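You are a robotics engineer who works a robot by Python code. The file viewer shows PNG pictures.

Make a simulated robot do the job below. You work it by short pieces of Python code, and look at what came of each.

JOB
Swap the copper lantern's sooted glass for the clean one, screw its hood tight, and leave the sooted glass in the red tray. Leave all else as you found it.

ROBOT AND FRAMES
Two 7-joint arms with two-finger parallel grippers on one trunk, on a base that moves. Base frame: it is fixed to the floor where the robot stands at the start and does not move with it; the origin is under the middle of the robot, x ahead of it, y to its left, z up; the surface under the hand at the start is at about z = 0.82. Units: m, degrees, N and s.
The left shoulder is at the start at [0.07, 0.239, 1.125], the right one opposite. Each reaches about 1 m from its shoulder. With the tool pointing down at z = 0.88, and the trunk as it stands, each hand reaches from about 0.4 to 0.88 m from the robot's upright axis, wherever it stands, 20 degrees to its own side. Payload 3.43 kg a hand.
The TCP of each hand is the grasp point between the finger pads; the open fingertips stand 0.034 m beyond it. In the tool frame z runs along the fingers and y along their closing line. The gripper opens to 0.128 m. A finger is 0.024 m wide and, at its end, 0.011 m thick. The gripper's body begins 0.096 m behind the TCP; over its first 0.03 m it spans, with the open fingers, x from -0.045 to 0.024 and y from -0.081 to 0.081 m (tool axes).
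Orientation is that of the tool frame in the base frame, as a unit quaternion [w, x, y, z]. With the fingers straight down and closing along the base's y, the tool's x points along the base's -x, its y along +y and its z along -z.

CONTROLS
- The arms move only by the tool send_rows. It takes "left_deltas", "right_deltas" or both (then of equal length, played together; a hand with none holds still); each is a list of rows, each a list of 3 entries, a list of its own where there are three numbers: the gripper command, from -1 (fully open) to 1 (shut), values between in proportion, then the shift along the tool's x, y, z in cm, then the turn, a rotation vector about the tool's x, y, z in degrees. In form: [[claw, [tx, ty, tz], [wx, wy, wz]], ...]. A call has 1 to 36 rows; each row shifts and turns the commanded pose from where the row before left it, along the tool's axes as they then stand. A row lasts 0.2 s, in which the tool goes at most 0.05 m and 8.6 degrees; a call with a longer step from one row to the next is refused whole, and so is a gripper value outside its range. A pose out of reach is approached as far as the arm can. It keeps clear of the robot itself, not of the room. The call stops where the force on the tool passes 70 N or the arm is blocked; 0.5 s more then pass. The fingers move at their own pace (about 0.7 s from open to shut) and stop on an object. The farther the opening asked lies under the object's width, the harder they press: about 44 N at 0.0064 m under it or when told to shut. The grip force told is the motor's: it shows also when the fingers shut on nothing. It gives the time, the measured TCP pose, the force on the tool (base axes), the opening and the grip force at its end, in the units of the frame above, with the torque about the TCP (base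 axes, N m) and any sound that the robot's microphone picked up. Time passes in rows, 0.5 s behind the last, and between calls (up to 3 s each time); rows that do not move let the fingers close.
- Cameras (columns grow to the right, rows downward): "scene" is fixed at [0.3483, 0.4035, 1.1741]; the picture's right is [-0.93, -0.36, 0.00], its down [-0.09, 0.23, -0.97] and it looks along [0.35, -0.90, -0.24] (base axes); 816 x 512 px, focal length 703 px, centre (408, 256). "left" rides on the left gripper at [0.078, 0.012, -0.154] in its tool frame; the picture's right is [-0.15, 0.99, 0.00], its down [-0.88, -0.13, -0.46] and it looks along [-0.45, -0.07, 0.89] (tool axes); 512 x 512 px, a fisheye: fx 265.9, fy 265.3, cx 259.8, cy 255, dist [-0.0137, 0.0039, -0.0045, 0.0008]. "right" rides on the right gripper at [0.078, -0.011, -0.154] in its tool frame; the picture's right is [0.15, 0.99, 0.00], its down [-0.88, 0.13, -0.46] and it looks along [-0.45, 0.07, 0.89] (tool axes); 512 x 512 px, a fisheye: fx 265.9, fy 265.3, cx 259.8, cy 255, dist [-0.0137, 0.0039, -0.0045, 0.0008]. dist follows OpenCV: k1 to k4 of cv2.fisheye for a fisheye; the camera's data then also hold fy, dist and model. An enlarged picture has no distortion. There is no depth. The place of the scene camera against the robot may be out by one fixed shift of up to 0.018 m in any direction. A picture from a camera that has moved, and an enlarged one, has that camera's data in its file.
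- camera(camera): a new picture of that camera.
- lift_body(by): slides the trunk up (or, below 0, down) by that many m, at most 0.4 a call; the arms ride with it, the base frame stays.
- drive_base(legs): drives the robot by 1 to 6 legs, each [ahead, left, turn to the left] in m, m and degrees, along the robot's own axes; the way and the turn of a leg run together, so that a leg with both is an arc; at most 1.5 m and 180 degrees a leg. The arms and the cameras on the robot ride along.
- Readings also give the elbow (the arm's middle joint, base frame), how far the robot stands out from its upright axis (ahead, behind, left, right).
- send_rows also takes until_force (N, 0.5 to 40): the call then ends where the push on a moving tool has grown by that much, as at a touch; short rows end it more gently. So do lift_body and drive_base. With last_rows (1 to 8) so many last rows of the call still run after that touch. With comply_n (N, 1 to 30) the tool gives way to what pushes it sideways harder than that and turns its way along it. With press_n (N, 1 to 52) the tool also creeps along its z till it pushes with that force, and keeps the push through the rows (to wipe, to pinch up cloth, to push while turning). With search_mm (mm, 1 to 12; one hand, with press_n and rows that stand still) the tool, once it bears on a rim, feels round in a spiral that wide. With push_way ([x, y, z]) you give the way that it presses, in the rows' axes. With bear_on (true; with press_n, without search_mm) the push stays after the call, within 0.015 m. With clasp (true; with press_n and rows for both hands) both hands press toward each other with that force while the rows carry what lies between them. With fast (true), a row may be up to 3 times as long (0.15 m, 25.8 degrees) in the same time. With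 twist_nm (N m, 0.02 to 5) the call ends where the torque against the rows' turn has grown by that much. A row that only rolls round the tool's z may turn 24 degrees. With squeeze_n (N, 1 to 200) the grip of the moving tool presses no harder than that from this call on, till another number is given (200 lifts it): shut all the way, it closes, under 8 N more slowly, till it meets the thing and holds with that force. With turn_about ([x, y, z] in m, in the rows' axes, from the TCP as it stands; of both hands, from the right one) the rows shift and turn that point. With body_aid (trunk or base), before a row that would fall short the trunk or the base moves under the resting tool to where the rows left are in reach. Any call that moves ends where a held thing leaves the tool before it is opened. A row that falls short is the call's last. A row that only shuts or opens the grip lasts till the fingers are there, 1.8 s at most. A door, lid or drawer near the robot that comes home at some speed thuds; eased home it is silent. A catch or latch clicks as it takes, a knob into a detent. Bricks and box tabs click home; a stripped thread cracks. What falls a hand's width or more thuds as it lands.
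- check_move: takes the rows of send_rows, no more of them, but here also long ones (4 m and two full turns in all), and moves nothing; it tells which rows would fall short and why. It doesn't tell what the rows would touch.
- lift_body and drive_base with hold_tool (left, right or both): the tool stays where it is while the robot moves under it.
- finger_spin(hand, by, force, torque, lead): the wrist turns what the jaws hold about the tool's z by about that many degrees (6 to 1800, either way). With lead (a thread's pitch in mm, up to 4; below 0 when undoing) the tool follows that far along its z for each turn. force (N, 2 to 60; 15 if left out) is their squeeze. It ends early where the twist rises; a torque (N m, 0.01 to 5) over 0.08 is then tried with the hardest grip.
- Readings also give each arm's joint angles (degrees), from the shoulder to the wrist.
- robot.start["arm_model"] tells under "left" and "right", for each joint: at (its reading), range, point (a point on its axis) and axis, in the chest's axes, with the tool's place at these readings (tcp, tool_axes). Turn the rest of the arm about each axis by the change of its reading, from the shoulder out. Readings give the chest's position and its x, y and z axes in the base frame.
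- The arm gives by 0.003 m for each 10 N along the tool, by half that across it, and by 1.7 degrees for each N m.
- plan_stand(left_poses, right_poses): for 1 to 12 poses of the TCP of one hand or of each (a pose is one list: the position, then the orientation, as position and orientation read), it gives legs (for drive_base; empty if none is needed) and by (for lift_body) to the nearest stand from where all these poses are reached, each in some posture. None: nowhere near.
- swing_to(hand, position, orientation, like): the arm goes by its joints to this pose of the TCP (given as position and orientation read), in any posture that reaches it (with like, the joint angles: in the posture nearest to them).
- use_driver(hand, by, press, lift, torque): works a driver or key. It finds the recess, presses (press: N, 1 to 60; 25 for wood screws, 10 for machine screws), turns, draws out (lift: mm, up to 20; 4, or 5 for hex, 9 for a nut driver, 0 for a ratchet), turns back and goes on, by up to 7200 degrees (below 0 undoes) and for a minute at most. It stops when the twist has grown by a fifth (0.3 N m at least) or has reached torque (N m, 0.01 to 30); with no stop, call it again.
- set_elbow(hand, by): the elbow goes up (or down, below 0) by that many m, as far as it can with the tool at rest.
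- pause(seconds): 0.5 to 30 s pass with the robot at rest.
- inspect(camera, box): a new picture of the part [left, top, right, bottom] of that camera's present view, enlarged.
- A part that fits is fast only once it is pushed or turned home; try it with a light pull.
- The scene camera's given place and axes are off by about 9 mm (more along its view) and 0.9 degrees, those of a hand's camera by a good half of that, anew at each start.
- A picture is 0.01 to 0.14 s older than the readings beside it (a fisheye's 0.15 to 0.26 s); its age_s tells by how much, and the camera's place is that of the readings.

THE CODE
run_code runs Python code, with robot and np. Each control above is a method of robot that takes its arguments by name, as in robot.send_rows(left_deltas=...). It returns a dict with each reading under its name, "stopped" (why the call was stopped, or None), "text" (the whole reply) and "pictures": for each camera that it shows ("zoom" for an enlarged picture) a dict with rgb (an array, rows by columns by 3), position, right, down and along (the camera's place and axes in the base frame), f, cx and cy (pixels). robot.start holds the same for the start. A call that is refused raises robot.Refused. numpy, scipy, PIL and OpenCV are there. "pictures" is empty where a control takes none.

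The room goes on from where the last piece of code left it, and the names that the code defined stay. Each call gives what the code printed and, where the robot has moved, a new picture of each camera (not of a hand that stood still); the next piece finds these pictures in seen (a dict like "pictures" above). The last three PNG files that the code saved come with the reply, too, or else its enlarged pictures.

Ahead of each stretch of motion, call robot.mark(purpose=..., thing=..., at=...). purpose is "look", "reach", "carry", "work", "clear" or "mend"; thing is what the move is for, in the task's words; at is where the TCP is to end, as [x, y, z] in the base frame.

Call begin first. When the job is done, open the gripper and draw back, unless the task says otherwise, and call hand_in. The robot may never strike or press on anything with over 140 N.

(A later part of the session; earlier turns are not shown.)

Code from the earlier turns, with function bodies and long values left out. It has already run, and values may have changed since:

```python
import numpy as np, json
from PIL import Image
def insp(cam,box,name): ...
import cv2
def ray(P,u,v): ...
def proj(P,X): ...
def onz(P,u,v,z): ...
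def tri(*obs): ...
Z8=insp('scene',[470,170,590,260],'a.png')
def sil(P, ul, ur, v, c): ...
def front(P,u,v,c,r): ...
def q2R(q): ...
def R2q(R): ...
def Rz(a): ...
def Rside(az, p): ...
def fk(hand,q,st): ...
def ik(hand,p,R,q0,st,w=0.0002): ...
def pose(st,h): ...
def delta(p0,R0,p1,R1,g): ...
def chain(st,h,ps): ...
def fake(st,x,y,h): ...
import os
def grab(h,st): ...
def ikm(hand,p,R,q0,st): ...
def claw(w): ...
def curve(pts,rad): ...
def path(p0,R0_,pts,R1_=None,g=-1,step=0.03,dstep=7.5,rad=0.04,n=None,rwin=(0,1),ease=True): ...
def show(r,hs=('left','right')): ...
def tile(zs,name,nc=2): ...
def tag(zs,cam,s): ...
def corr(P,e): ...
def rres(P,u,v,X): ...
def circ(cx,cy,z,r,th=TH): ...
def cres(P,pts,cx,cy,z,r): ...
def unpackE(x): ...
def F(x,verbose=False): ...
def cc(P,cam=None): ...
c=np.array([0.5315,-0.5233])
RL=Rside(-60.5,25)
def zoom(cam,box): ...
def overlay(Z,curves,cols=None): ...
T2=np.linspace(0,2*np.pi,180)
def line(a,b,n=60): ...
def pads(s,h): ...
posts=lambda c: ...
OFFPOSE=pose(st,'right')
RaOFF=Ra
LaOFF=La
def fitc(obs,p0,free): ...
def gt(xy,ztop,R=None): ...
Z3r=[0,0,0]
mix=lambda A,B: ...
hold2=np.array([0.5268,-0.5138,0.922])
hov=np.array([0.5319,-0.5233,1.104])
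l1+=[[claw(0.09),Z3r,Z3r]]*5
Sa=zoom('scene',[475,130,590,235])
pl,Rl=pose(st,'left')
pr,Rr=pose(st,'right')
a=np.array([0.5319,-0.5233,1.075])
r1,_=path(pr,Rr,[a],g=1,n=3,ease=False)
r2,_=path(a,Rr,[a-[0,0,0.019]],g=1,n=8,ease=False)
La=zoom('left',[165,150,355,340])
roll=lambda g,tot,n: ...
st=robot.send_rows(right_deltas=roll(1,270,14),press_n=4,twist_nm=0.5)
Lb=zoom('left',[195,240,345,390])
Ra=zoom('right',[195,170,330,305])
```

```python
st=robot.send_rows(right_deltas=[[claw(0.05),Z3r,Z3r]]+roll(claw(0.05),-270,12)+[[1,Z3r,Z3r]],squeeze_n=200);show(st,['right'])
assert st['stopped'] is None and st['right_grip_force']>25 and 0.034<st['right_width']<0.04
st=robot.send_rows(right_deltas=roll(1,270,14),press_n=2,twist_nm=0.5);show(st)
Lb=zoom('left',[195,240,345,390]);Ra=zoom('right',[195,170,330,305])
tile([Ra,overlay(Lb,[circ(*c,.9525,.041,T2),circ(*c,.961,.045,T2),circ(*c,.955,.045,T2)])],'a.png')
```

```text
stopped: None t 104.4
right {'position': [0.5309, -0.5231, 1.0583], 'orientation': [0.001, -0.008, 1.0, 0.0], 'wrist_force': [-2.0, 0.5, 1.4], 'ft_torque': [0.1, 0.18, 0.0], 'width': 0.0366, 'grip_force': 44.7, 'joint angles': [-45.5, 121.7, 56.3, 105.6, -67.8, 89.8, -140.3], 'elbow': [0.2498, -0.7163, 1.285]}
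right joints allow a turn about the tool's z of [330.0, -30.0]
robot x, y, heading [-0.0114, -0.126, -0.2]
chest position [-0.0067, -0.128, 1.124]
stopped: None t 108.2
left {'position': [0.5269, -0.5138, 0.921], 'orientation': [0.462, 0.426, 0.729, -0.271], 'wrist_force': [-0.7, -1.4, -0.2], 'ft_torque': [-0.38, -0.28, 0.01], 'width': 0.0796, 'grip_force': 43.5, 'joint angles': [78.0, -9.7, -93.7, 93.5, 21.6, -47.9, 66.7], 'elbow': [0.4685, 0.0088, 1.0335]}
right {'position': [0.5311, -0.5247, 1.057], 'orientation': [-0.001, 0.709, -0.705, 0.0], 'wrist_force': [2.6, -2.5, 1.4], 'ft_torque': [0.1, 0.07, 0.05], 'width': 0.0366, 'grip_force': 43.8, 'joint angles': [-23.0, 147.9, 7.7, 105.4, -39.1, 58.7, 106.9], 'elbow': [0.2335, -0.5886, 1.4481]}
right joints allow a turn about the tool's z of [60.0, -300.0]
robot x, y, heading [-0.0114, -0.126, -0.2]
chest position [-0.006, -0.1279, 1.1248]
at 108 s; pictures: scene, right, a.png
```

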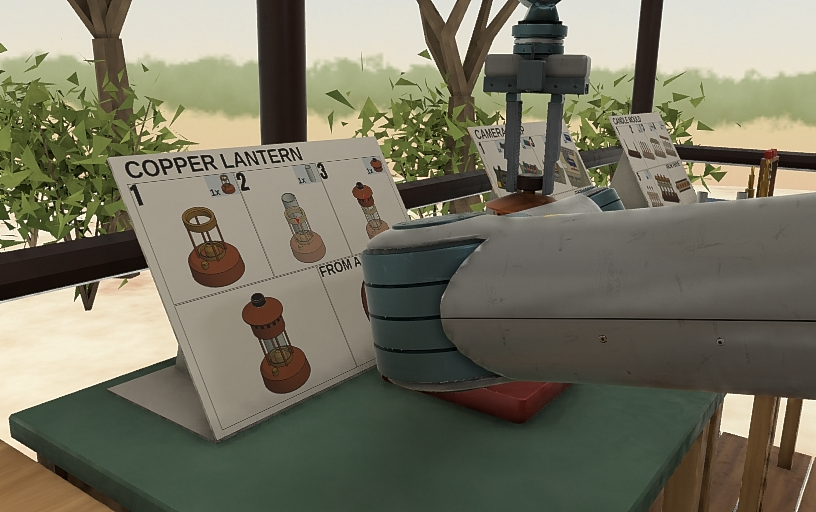

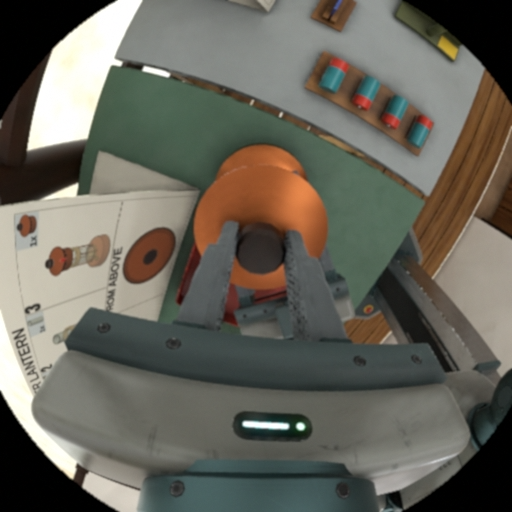

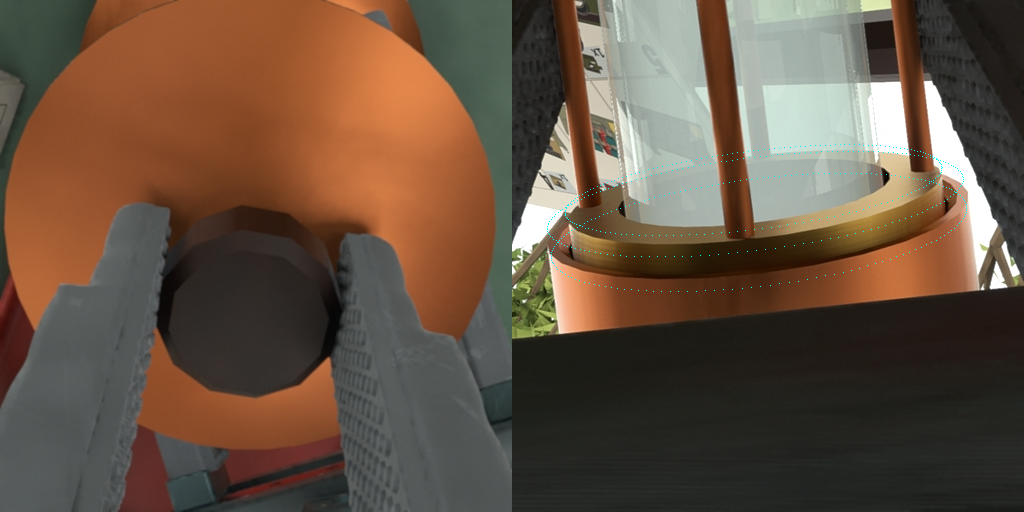

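```python
def yaw(s,h='right'):
    R=q2R(s[h+'_orientation']);return np.degrees(np.arctan2(R[1,1],R[0,1]))-90
st=robot.send_rows(right_deltas=[[claw(0.05),Z3r,Z3r]]+roll(claw(0.05),-270,12)+[[1,Z3r,Z3r]]);show(st,['right'])
assert st['stopped'] is None and st['right_grip_force']>25 and 0.034<st['right_width']<0.04
y0=yaw(st)
st=robot.send_rows(right_deltas=roll(1,126,7)+roll(1,144,24),press_n=2,twist_nm=0.5);show(st);print('turned',(y0-yaw(st))%360)
Lb=zoom('left',[195,240,345,390]);Ra=zoom('right',[195,170,330,305]);La=zoom('left',[165,150,355,340])
tile([Ra,overlay(La,[posts(c),circ(*c,.9525,.04,T2),circ(*c,.955,.045,T2)])],'a.png')
```

```text
stopped: None t 112.4
right {'position': [0.5311, -0.5219, 1.0552], 'orientation': [0.0, -0.005, 1.0, -0.001], 'wrist_force': [-0.5, 1.3, 1.1], 'ft_torque': [0.04, -0.06, -0.04], 'width': 0.0366, 'grip_force': 44.0, 'joint angles': [-45.8, 121.7, 56.3, 105.7, -68.1, 89.6, -140.0], 'elbow': [0.252, -0.7166, 1.2841]}
right joints allow a turn about the tool's z of [330.0, -30.0]
robot x, y, heading [-0.0113, -0.126, -0.2]
chest position [-0.0062, -0.1276, 1.1252]
stopped: stopped in row 17 (right hand): the torque grew by the amount asked; the commanded pose is now the measured one t 116.8
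left {'position': [0.5267, -0.5142, 0.921], 'orientation': [0.462, 0.43, 0.726, -0.274], 'wrist_force': [-0.6, -0.6, 1.6], 'ft_torque': [0.39, -0.01, 0.45], 'width': 0.0796, 'grip_force': 43.5, 'joint angles': [78.1, -9.6, -93.9, 93.2, 22.1, -47.0, 66.2], 'elbow': [0.4688, 0.0104, 1.0372]}
right {'position': [0.5316, -0.5233, 1.0545], 'orientation': [-0.001, 1.0, -0.011, 0.004], 'wrist_force': [0.1, 0.2, 0.2], 'ft_torque': [-0.05, -0.07, -0.28], 'width': 0.0366, 'grip_force': 44.3, 'joint angles': [-27.8, 134.6, 24.5, 105.9, -54.6, 70.3, 31.5], 'elbow': [0.2315, -0.6617, 1.384]}
right joints allow a turn about the tool's z of [150.0, -210.0]
robot x, y, heading [-0.0114, -0.126, -0.2]
chest position [-0.0063, -0.1276, 1.1251]
stopped in row 17 (right hand) the torque grew by the amount asked; the commanded pose is now the measured one
turned 181.83293281016213
at 117 s; pictures: scene, right, a.png
```

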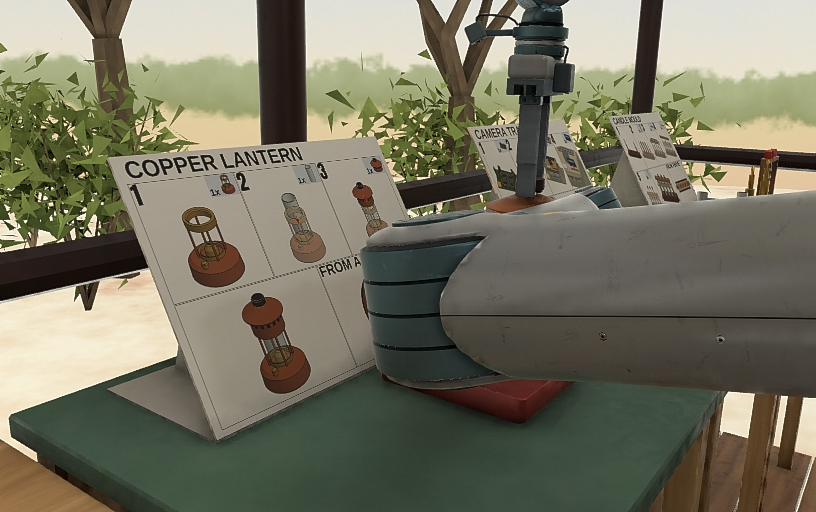

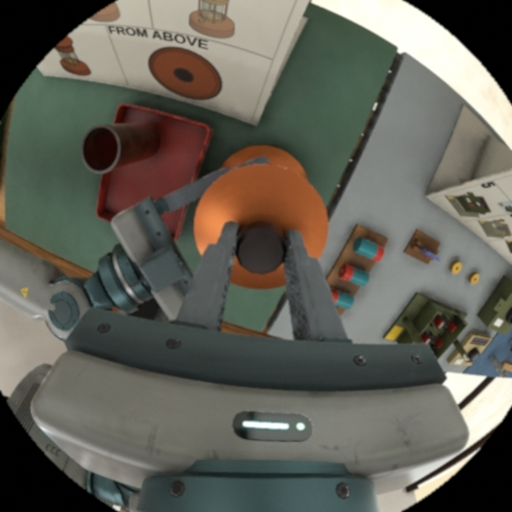

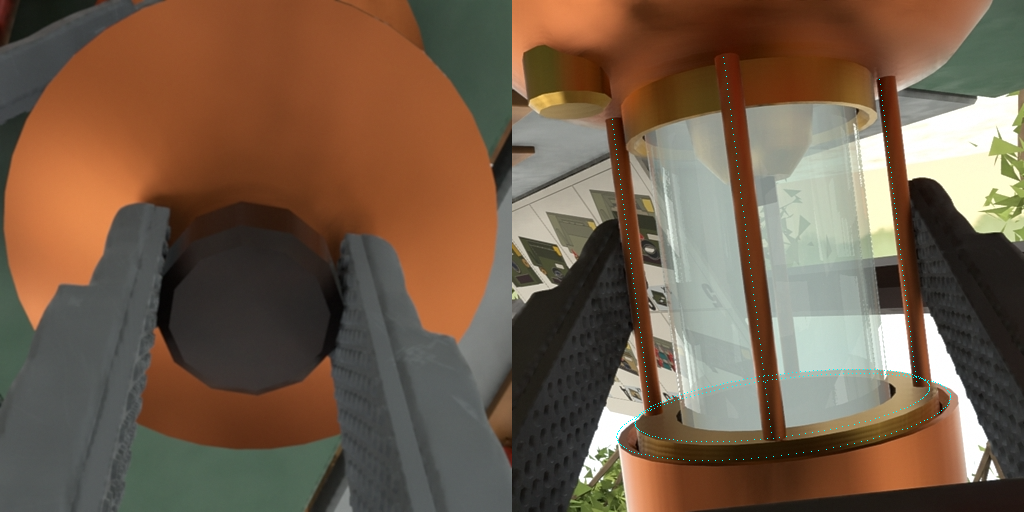

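```python
y1=yaw(st);yl1=yaw(st,'left');Ra0=Ra;La0=La
st=robot.send_rows(right_deltas=roll(1,20,20),twist_nm=1.2);show(st);print('turned',(y1-yaw(st))%360,'left',yl1-yaw(st,'left'))
print([l for l in st['text'].split('\n') if 'sound' in l or 'heard' in l])
Ra=zoom('right',[195,170,330,305]);La=zoom('left',[165,150,355,340])
tile([mix(Ra,Ra0),mix(La,La0)],'a.png')
```

```text
stopped: None t 122.2
left {'position': [0.5276, -0.5152, 0.9202], 'orientation': [0.459, 0.437, 0.721, -0.28], 'wrist_force': [0.1, 2.8, 1.5], 'ft_torque': [-0.1, -0.21, -0.35], 'width': 0.0796, 'grip_force': 44.2, 'joint angles': [78.3, -9.3, -94.0, 93.2, 22.6, -45.7, 65.6], 'elbow': [0.4701, 0.0097, 1.0366]}
right {'position': [0.5317, -0.5231, 1.0545], 'orientation': [0.001, 0.986, -0.168, 0.002], 'wrist_force': [0.0, -1.5, -0.5], 'ft_torque': [-0.03, 0.0, 0.47], 'width': 0.0366, 'grip_force': 43.8, 'joint angles': [-27.7, 135.1, 24.1, 105.8, -54.2, 70.2, 49.3], 'elbow': [0.2322, -0.6584, 1.3881]}
right joints allow a turn about the tool's z of [130.0, -230.0]
robot x, y, heading [-0.0113, -0.126, -0.2]
chest position [-0.006, -0.1278, 1.1253]
turned 18.079190554890914 left 1.2404985948950582
[]
at 122 s; pictures: scene, right, a.png
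```

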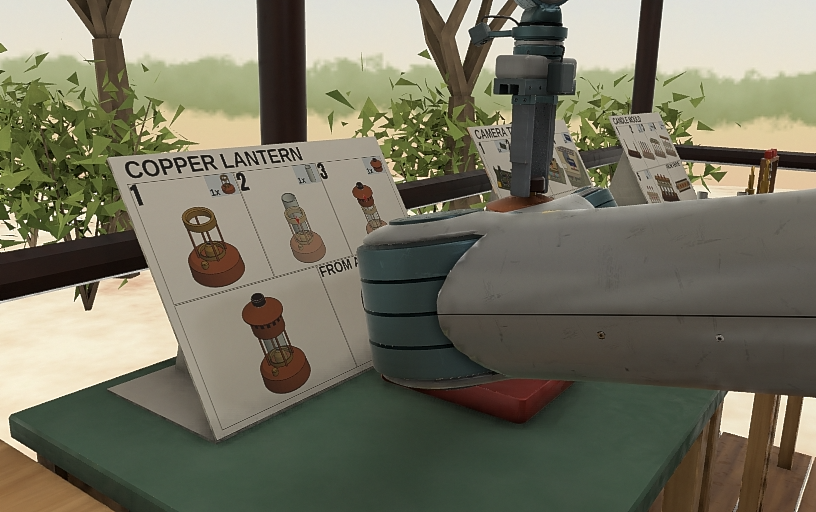

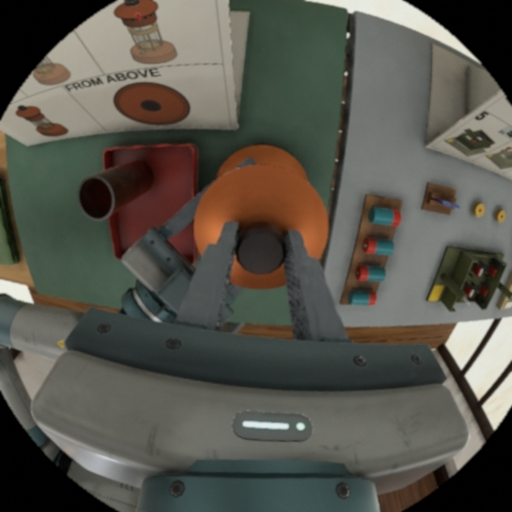

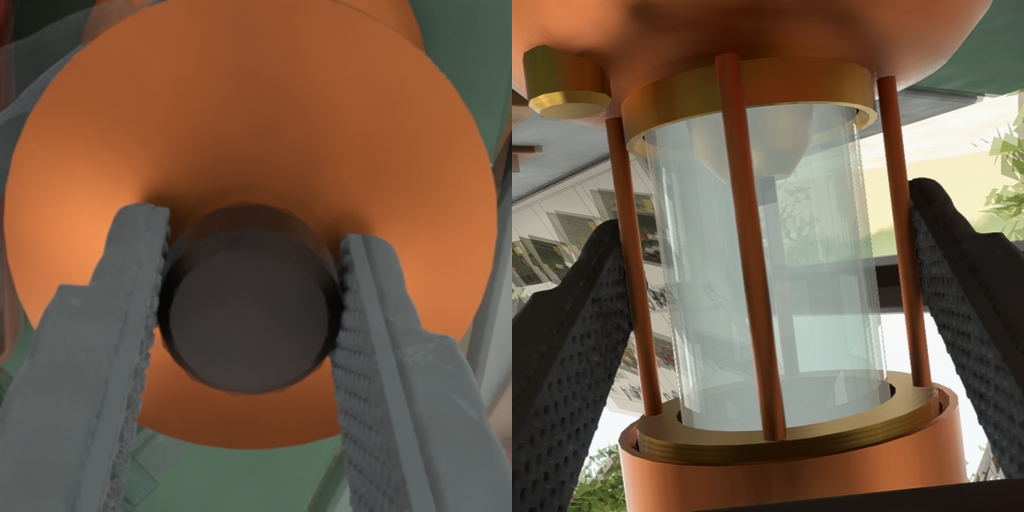

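```python
import glob
fs=sorted(glob.glob('*_zoom.png')+glob.glob('*/*_zoom.png'));print(len(fs),fs[:3],os.listdir('.')[:10])
ref=LaOFF['rgb'].astype(float);sc=[]
for f in fs:
    im=np.array(Image.open(f).convert('RGB'))
    if im.shape==ref.shape: sc.append((round(np.abs(im-ref).mean(),1),f))
sc.sort();print(sc[:8])
cand=sorted(f for _,f in sc[:4])
ims=[np.array(Image.open(f).convert('RGB')) for f in cand[1:3]]+[La['rgb']]
Image.fromarray(np.vstack([cv2.resize(i[360:480,90:470],None,fx=2.6,fy=2.6,interpolation=cv2.INTER_CUBIC) for i in ims])).save('a.png')
tile([Ra0,Ra],'b.png')
Sn=zoom('scene',[470,170,590,260]);Image.fromarray(mix(Sn,Z8)).save('c.png')
```

```text
102 ['pics/002_zoom.png', 'pics/003_zoom.png', 'pics/004_zoom.png'] ['now.json', '.link', '.new', 'a.png', '.mark', 'c.png', '.shown', 'printed.txt', 'pics', 'b.png']
[(np.float64(0.0), 'pics/083_zoom.png'), (np.float64(7.0), 'pics/075_zoom.png'), (np.float64(8.1), 'pics/079_zoom.png'), (np.float64(26.3), 'pics/072_zoom.png'), (np.float64(40.5), 'pics/145_zoom.png'), (np.float64(43.5), 'pics/166_zoom.png'), (np.float64(43.7), 'pics/162_zoom.png'), (np.float64(51.5), 'pics/151_zoom.png')]
at 122 s; pictures: a.png, b.png, c.png
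```

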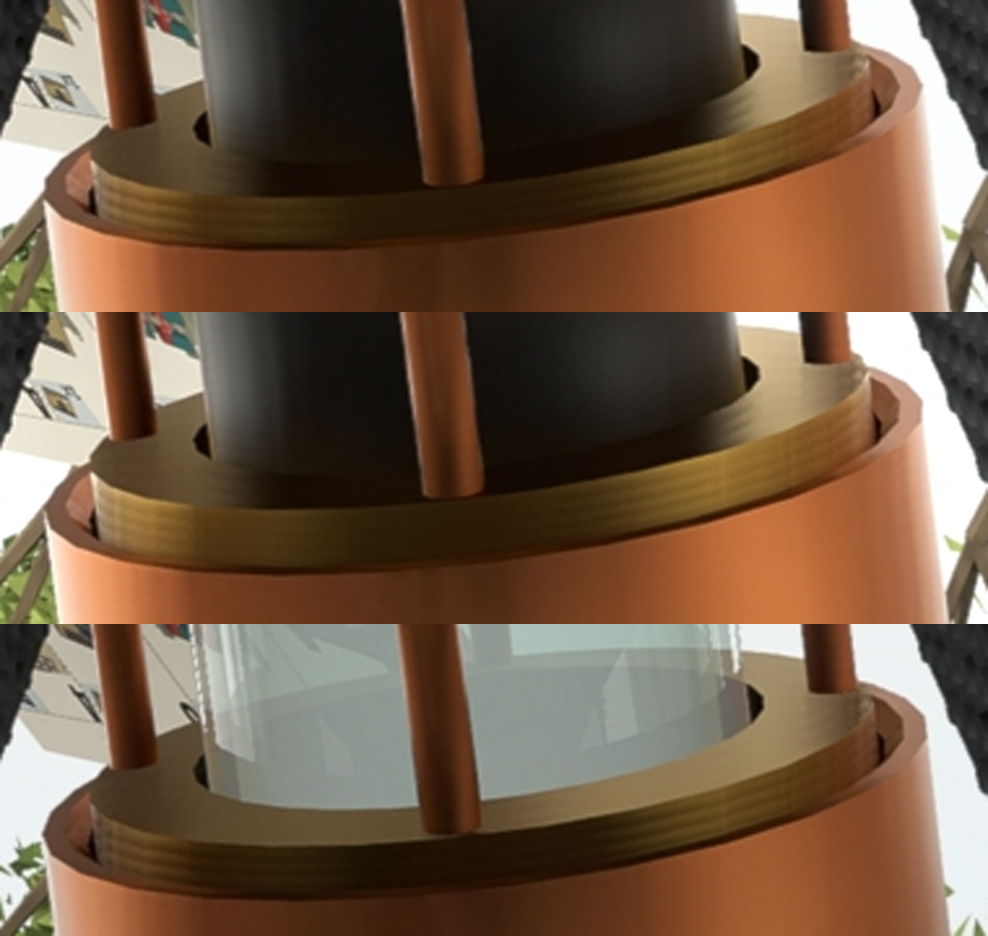

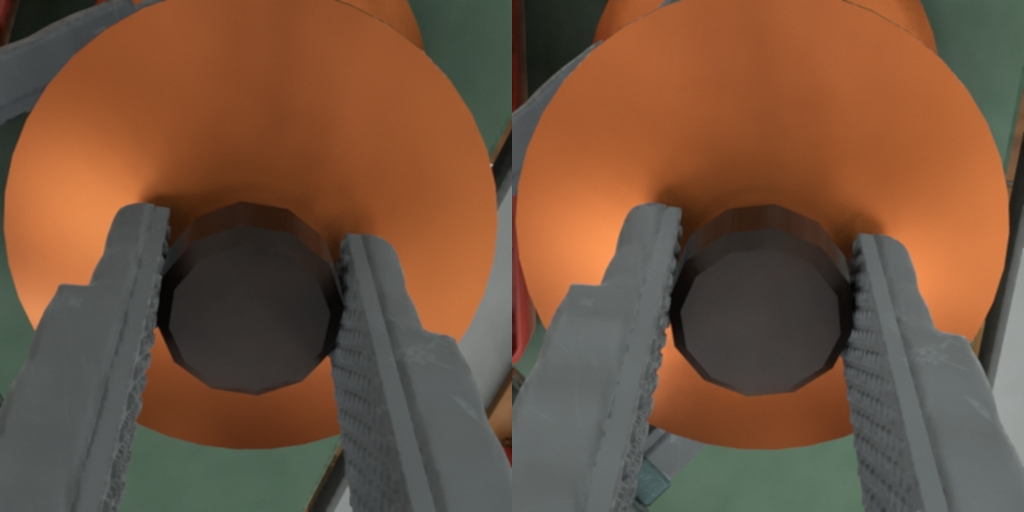

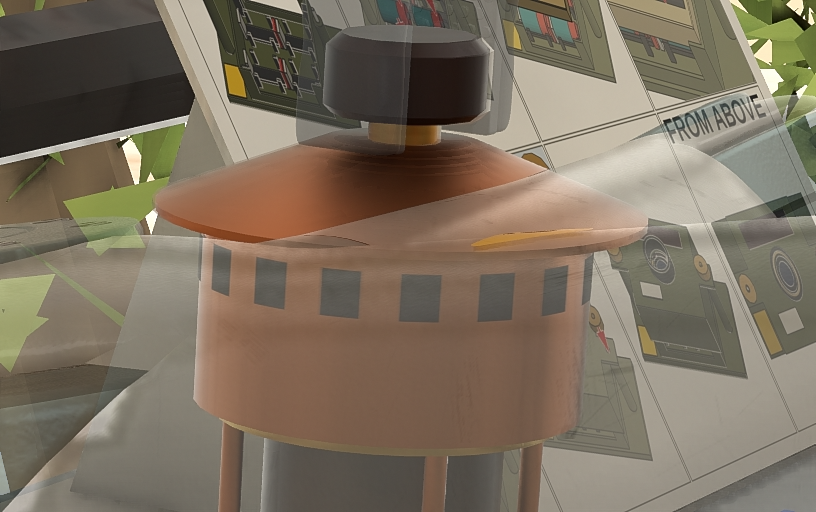

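```python
pl,Rl=pose(st,'left');pr,Rr=pose(st,'right')
lend=pl-0.13*RL[:,2]+[-0.01,-0.005,0.01];rend=pr+[-0.02,-0.02,0.11]
l1,_=path(pl,Rl,[pl-0.07*RL[:,2],lend],g=claw(0.115),n=7)
r1,_=path(pr,Rr,[pr+[0,0,0.06],rend],g=claw(0.08),n=7,rad=0.025)
l1=[[claw(0.115),Z3r,Z3r]]*2+l1;r1=[[claw(0.08),Z3r,Z3r]]*2+r1
print(robot.check_move(left_deltas=l1,right_deltas=r1)['text'])
robot.mark(purpose='clear',thing='copper lantern and its hood',at=rend.tolist())
st=robot.send_rows(left_deltas=l1,right_deltas=r1);show(st)
La=zoom('left',[160,70,390,320]);Ra=zoom('right',[130,100,340,310]);Lb=zoom('left',[215,200,335,320]);Lc=zoom('left',[200,80,330,210])
tile([La,Ra,overlay(Lb,[circ(*c,.955,.045,T2)]),overlay(Lc,[posts(c)])],'a.png')
```

```text
every row is in reach
stopped: None t 125.1
left {'position': [0.4561, -0.4188, 0.9854], 'orientation': [0.462, 0.429, 0.726, -0.275], 'wrist_force': [0.7, -0.2, 0.2], 'ft_torque': [0.0, -0.01, 0.03], 'width': 0.1148, 'grip_force': 0.1, 'joint angles': [82.4, 0.1, -89.9, 119.3, 24.0, -62.9, 71.4], 'elbow': [0.4843, 0.0845, 1.0699]}
right {'position': [0.511, -0.544, 1.1635], 'orientation': [-0.002, 0.984, -0.176, 0.004], 'wrist_force': [0.1, 0.3, 0.1], 'ft_torque': [0.01, 0.01, 0.03], 'width': 0.0803, 'grip_force': 0.0, 'joint angles': [-18.5, 134.8, 26.0, 98.7, -48.6, 84.1, 44.8], 'elbow': [0.1865, -0.6575, 1.4127]}
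left joints allow a turn about the tool's z of [140.0, -120.0]
right joints allow a turn about the tool's z of [140.0, -230.0]
robot x, y, heading [-0.0113, -0.126, -0.2]
chest position [-0.0051, -0.1276, 1.1247]
at 125 s; pictures: scene, right, left, a.png
```

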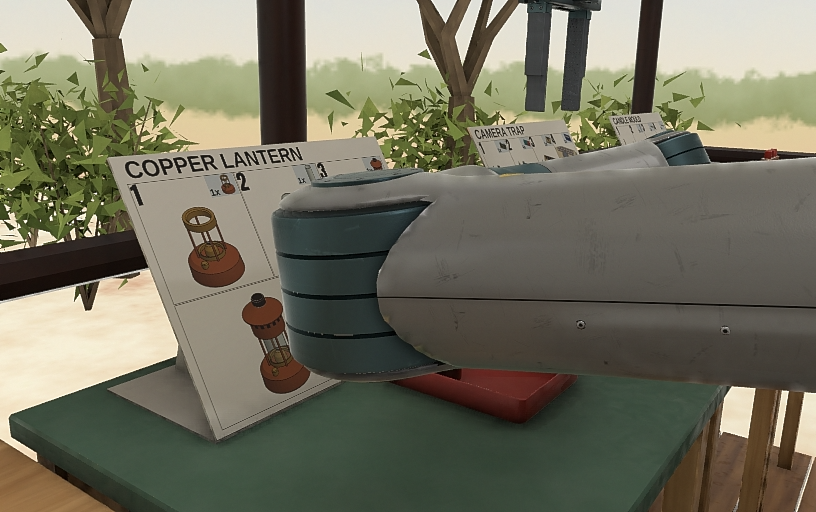

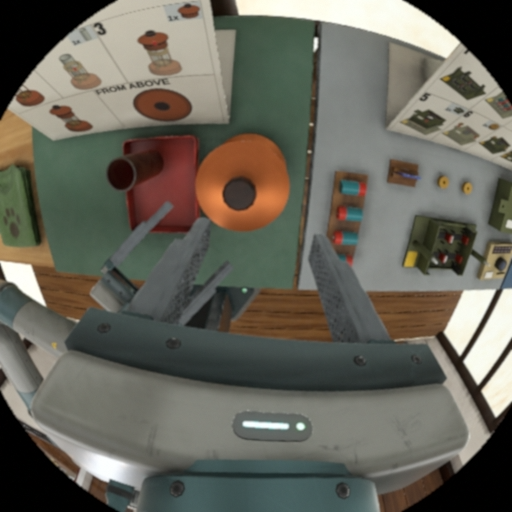

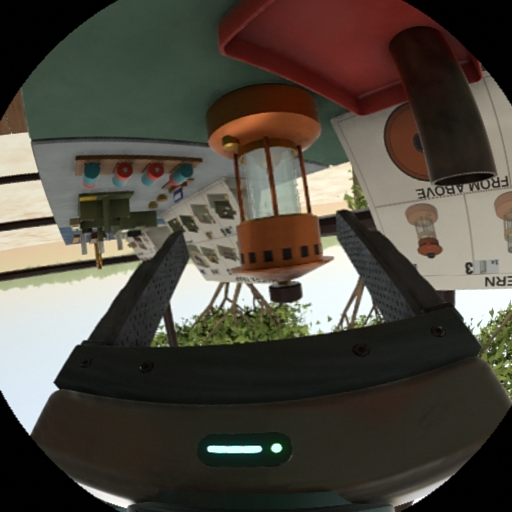

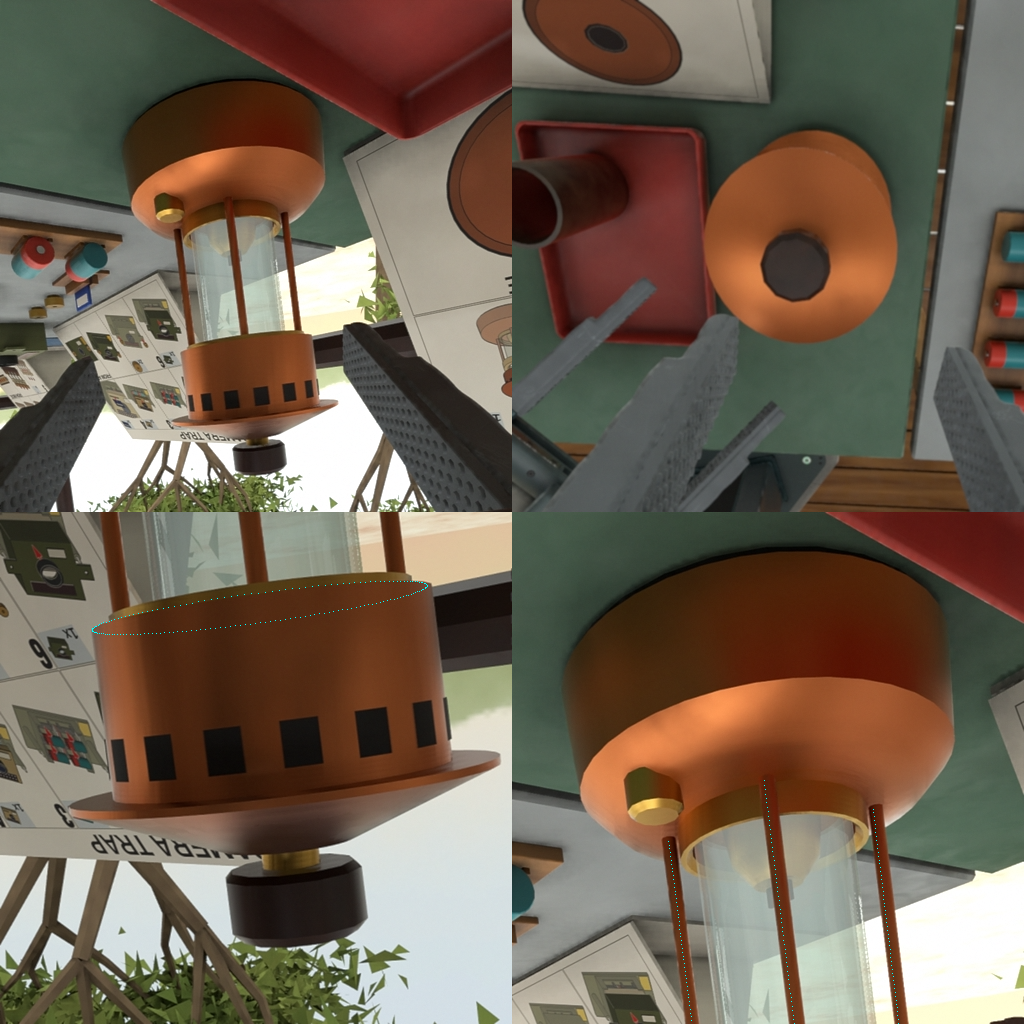

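Request:
hand_in()

```text
Handed in.
```

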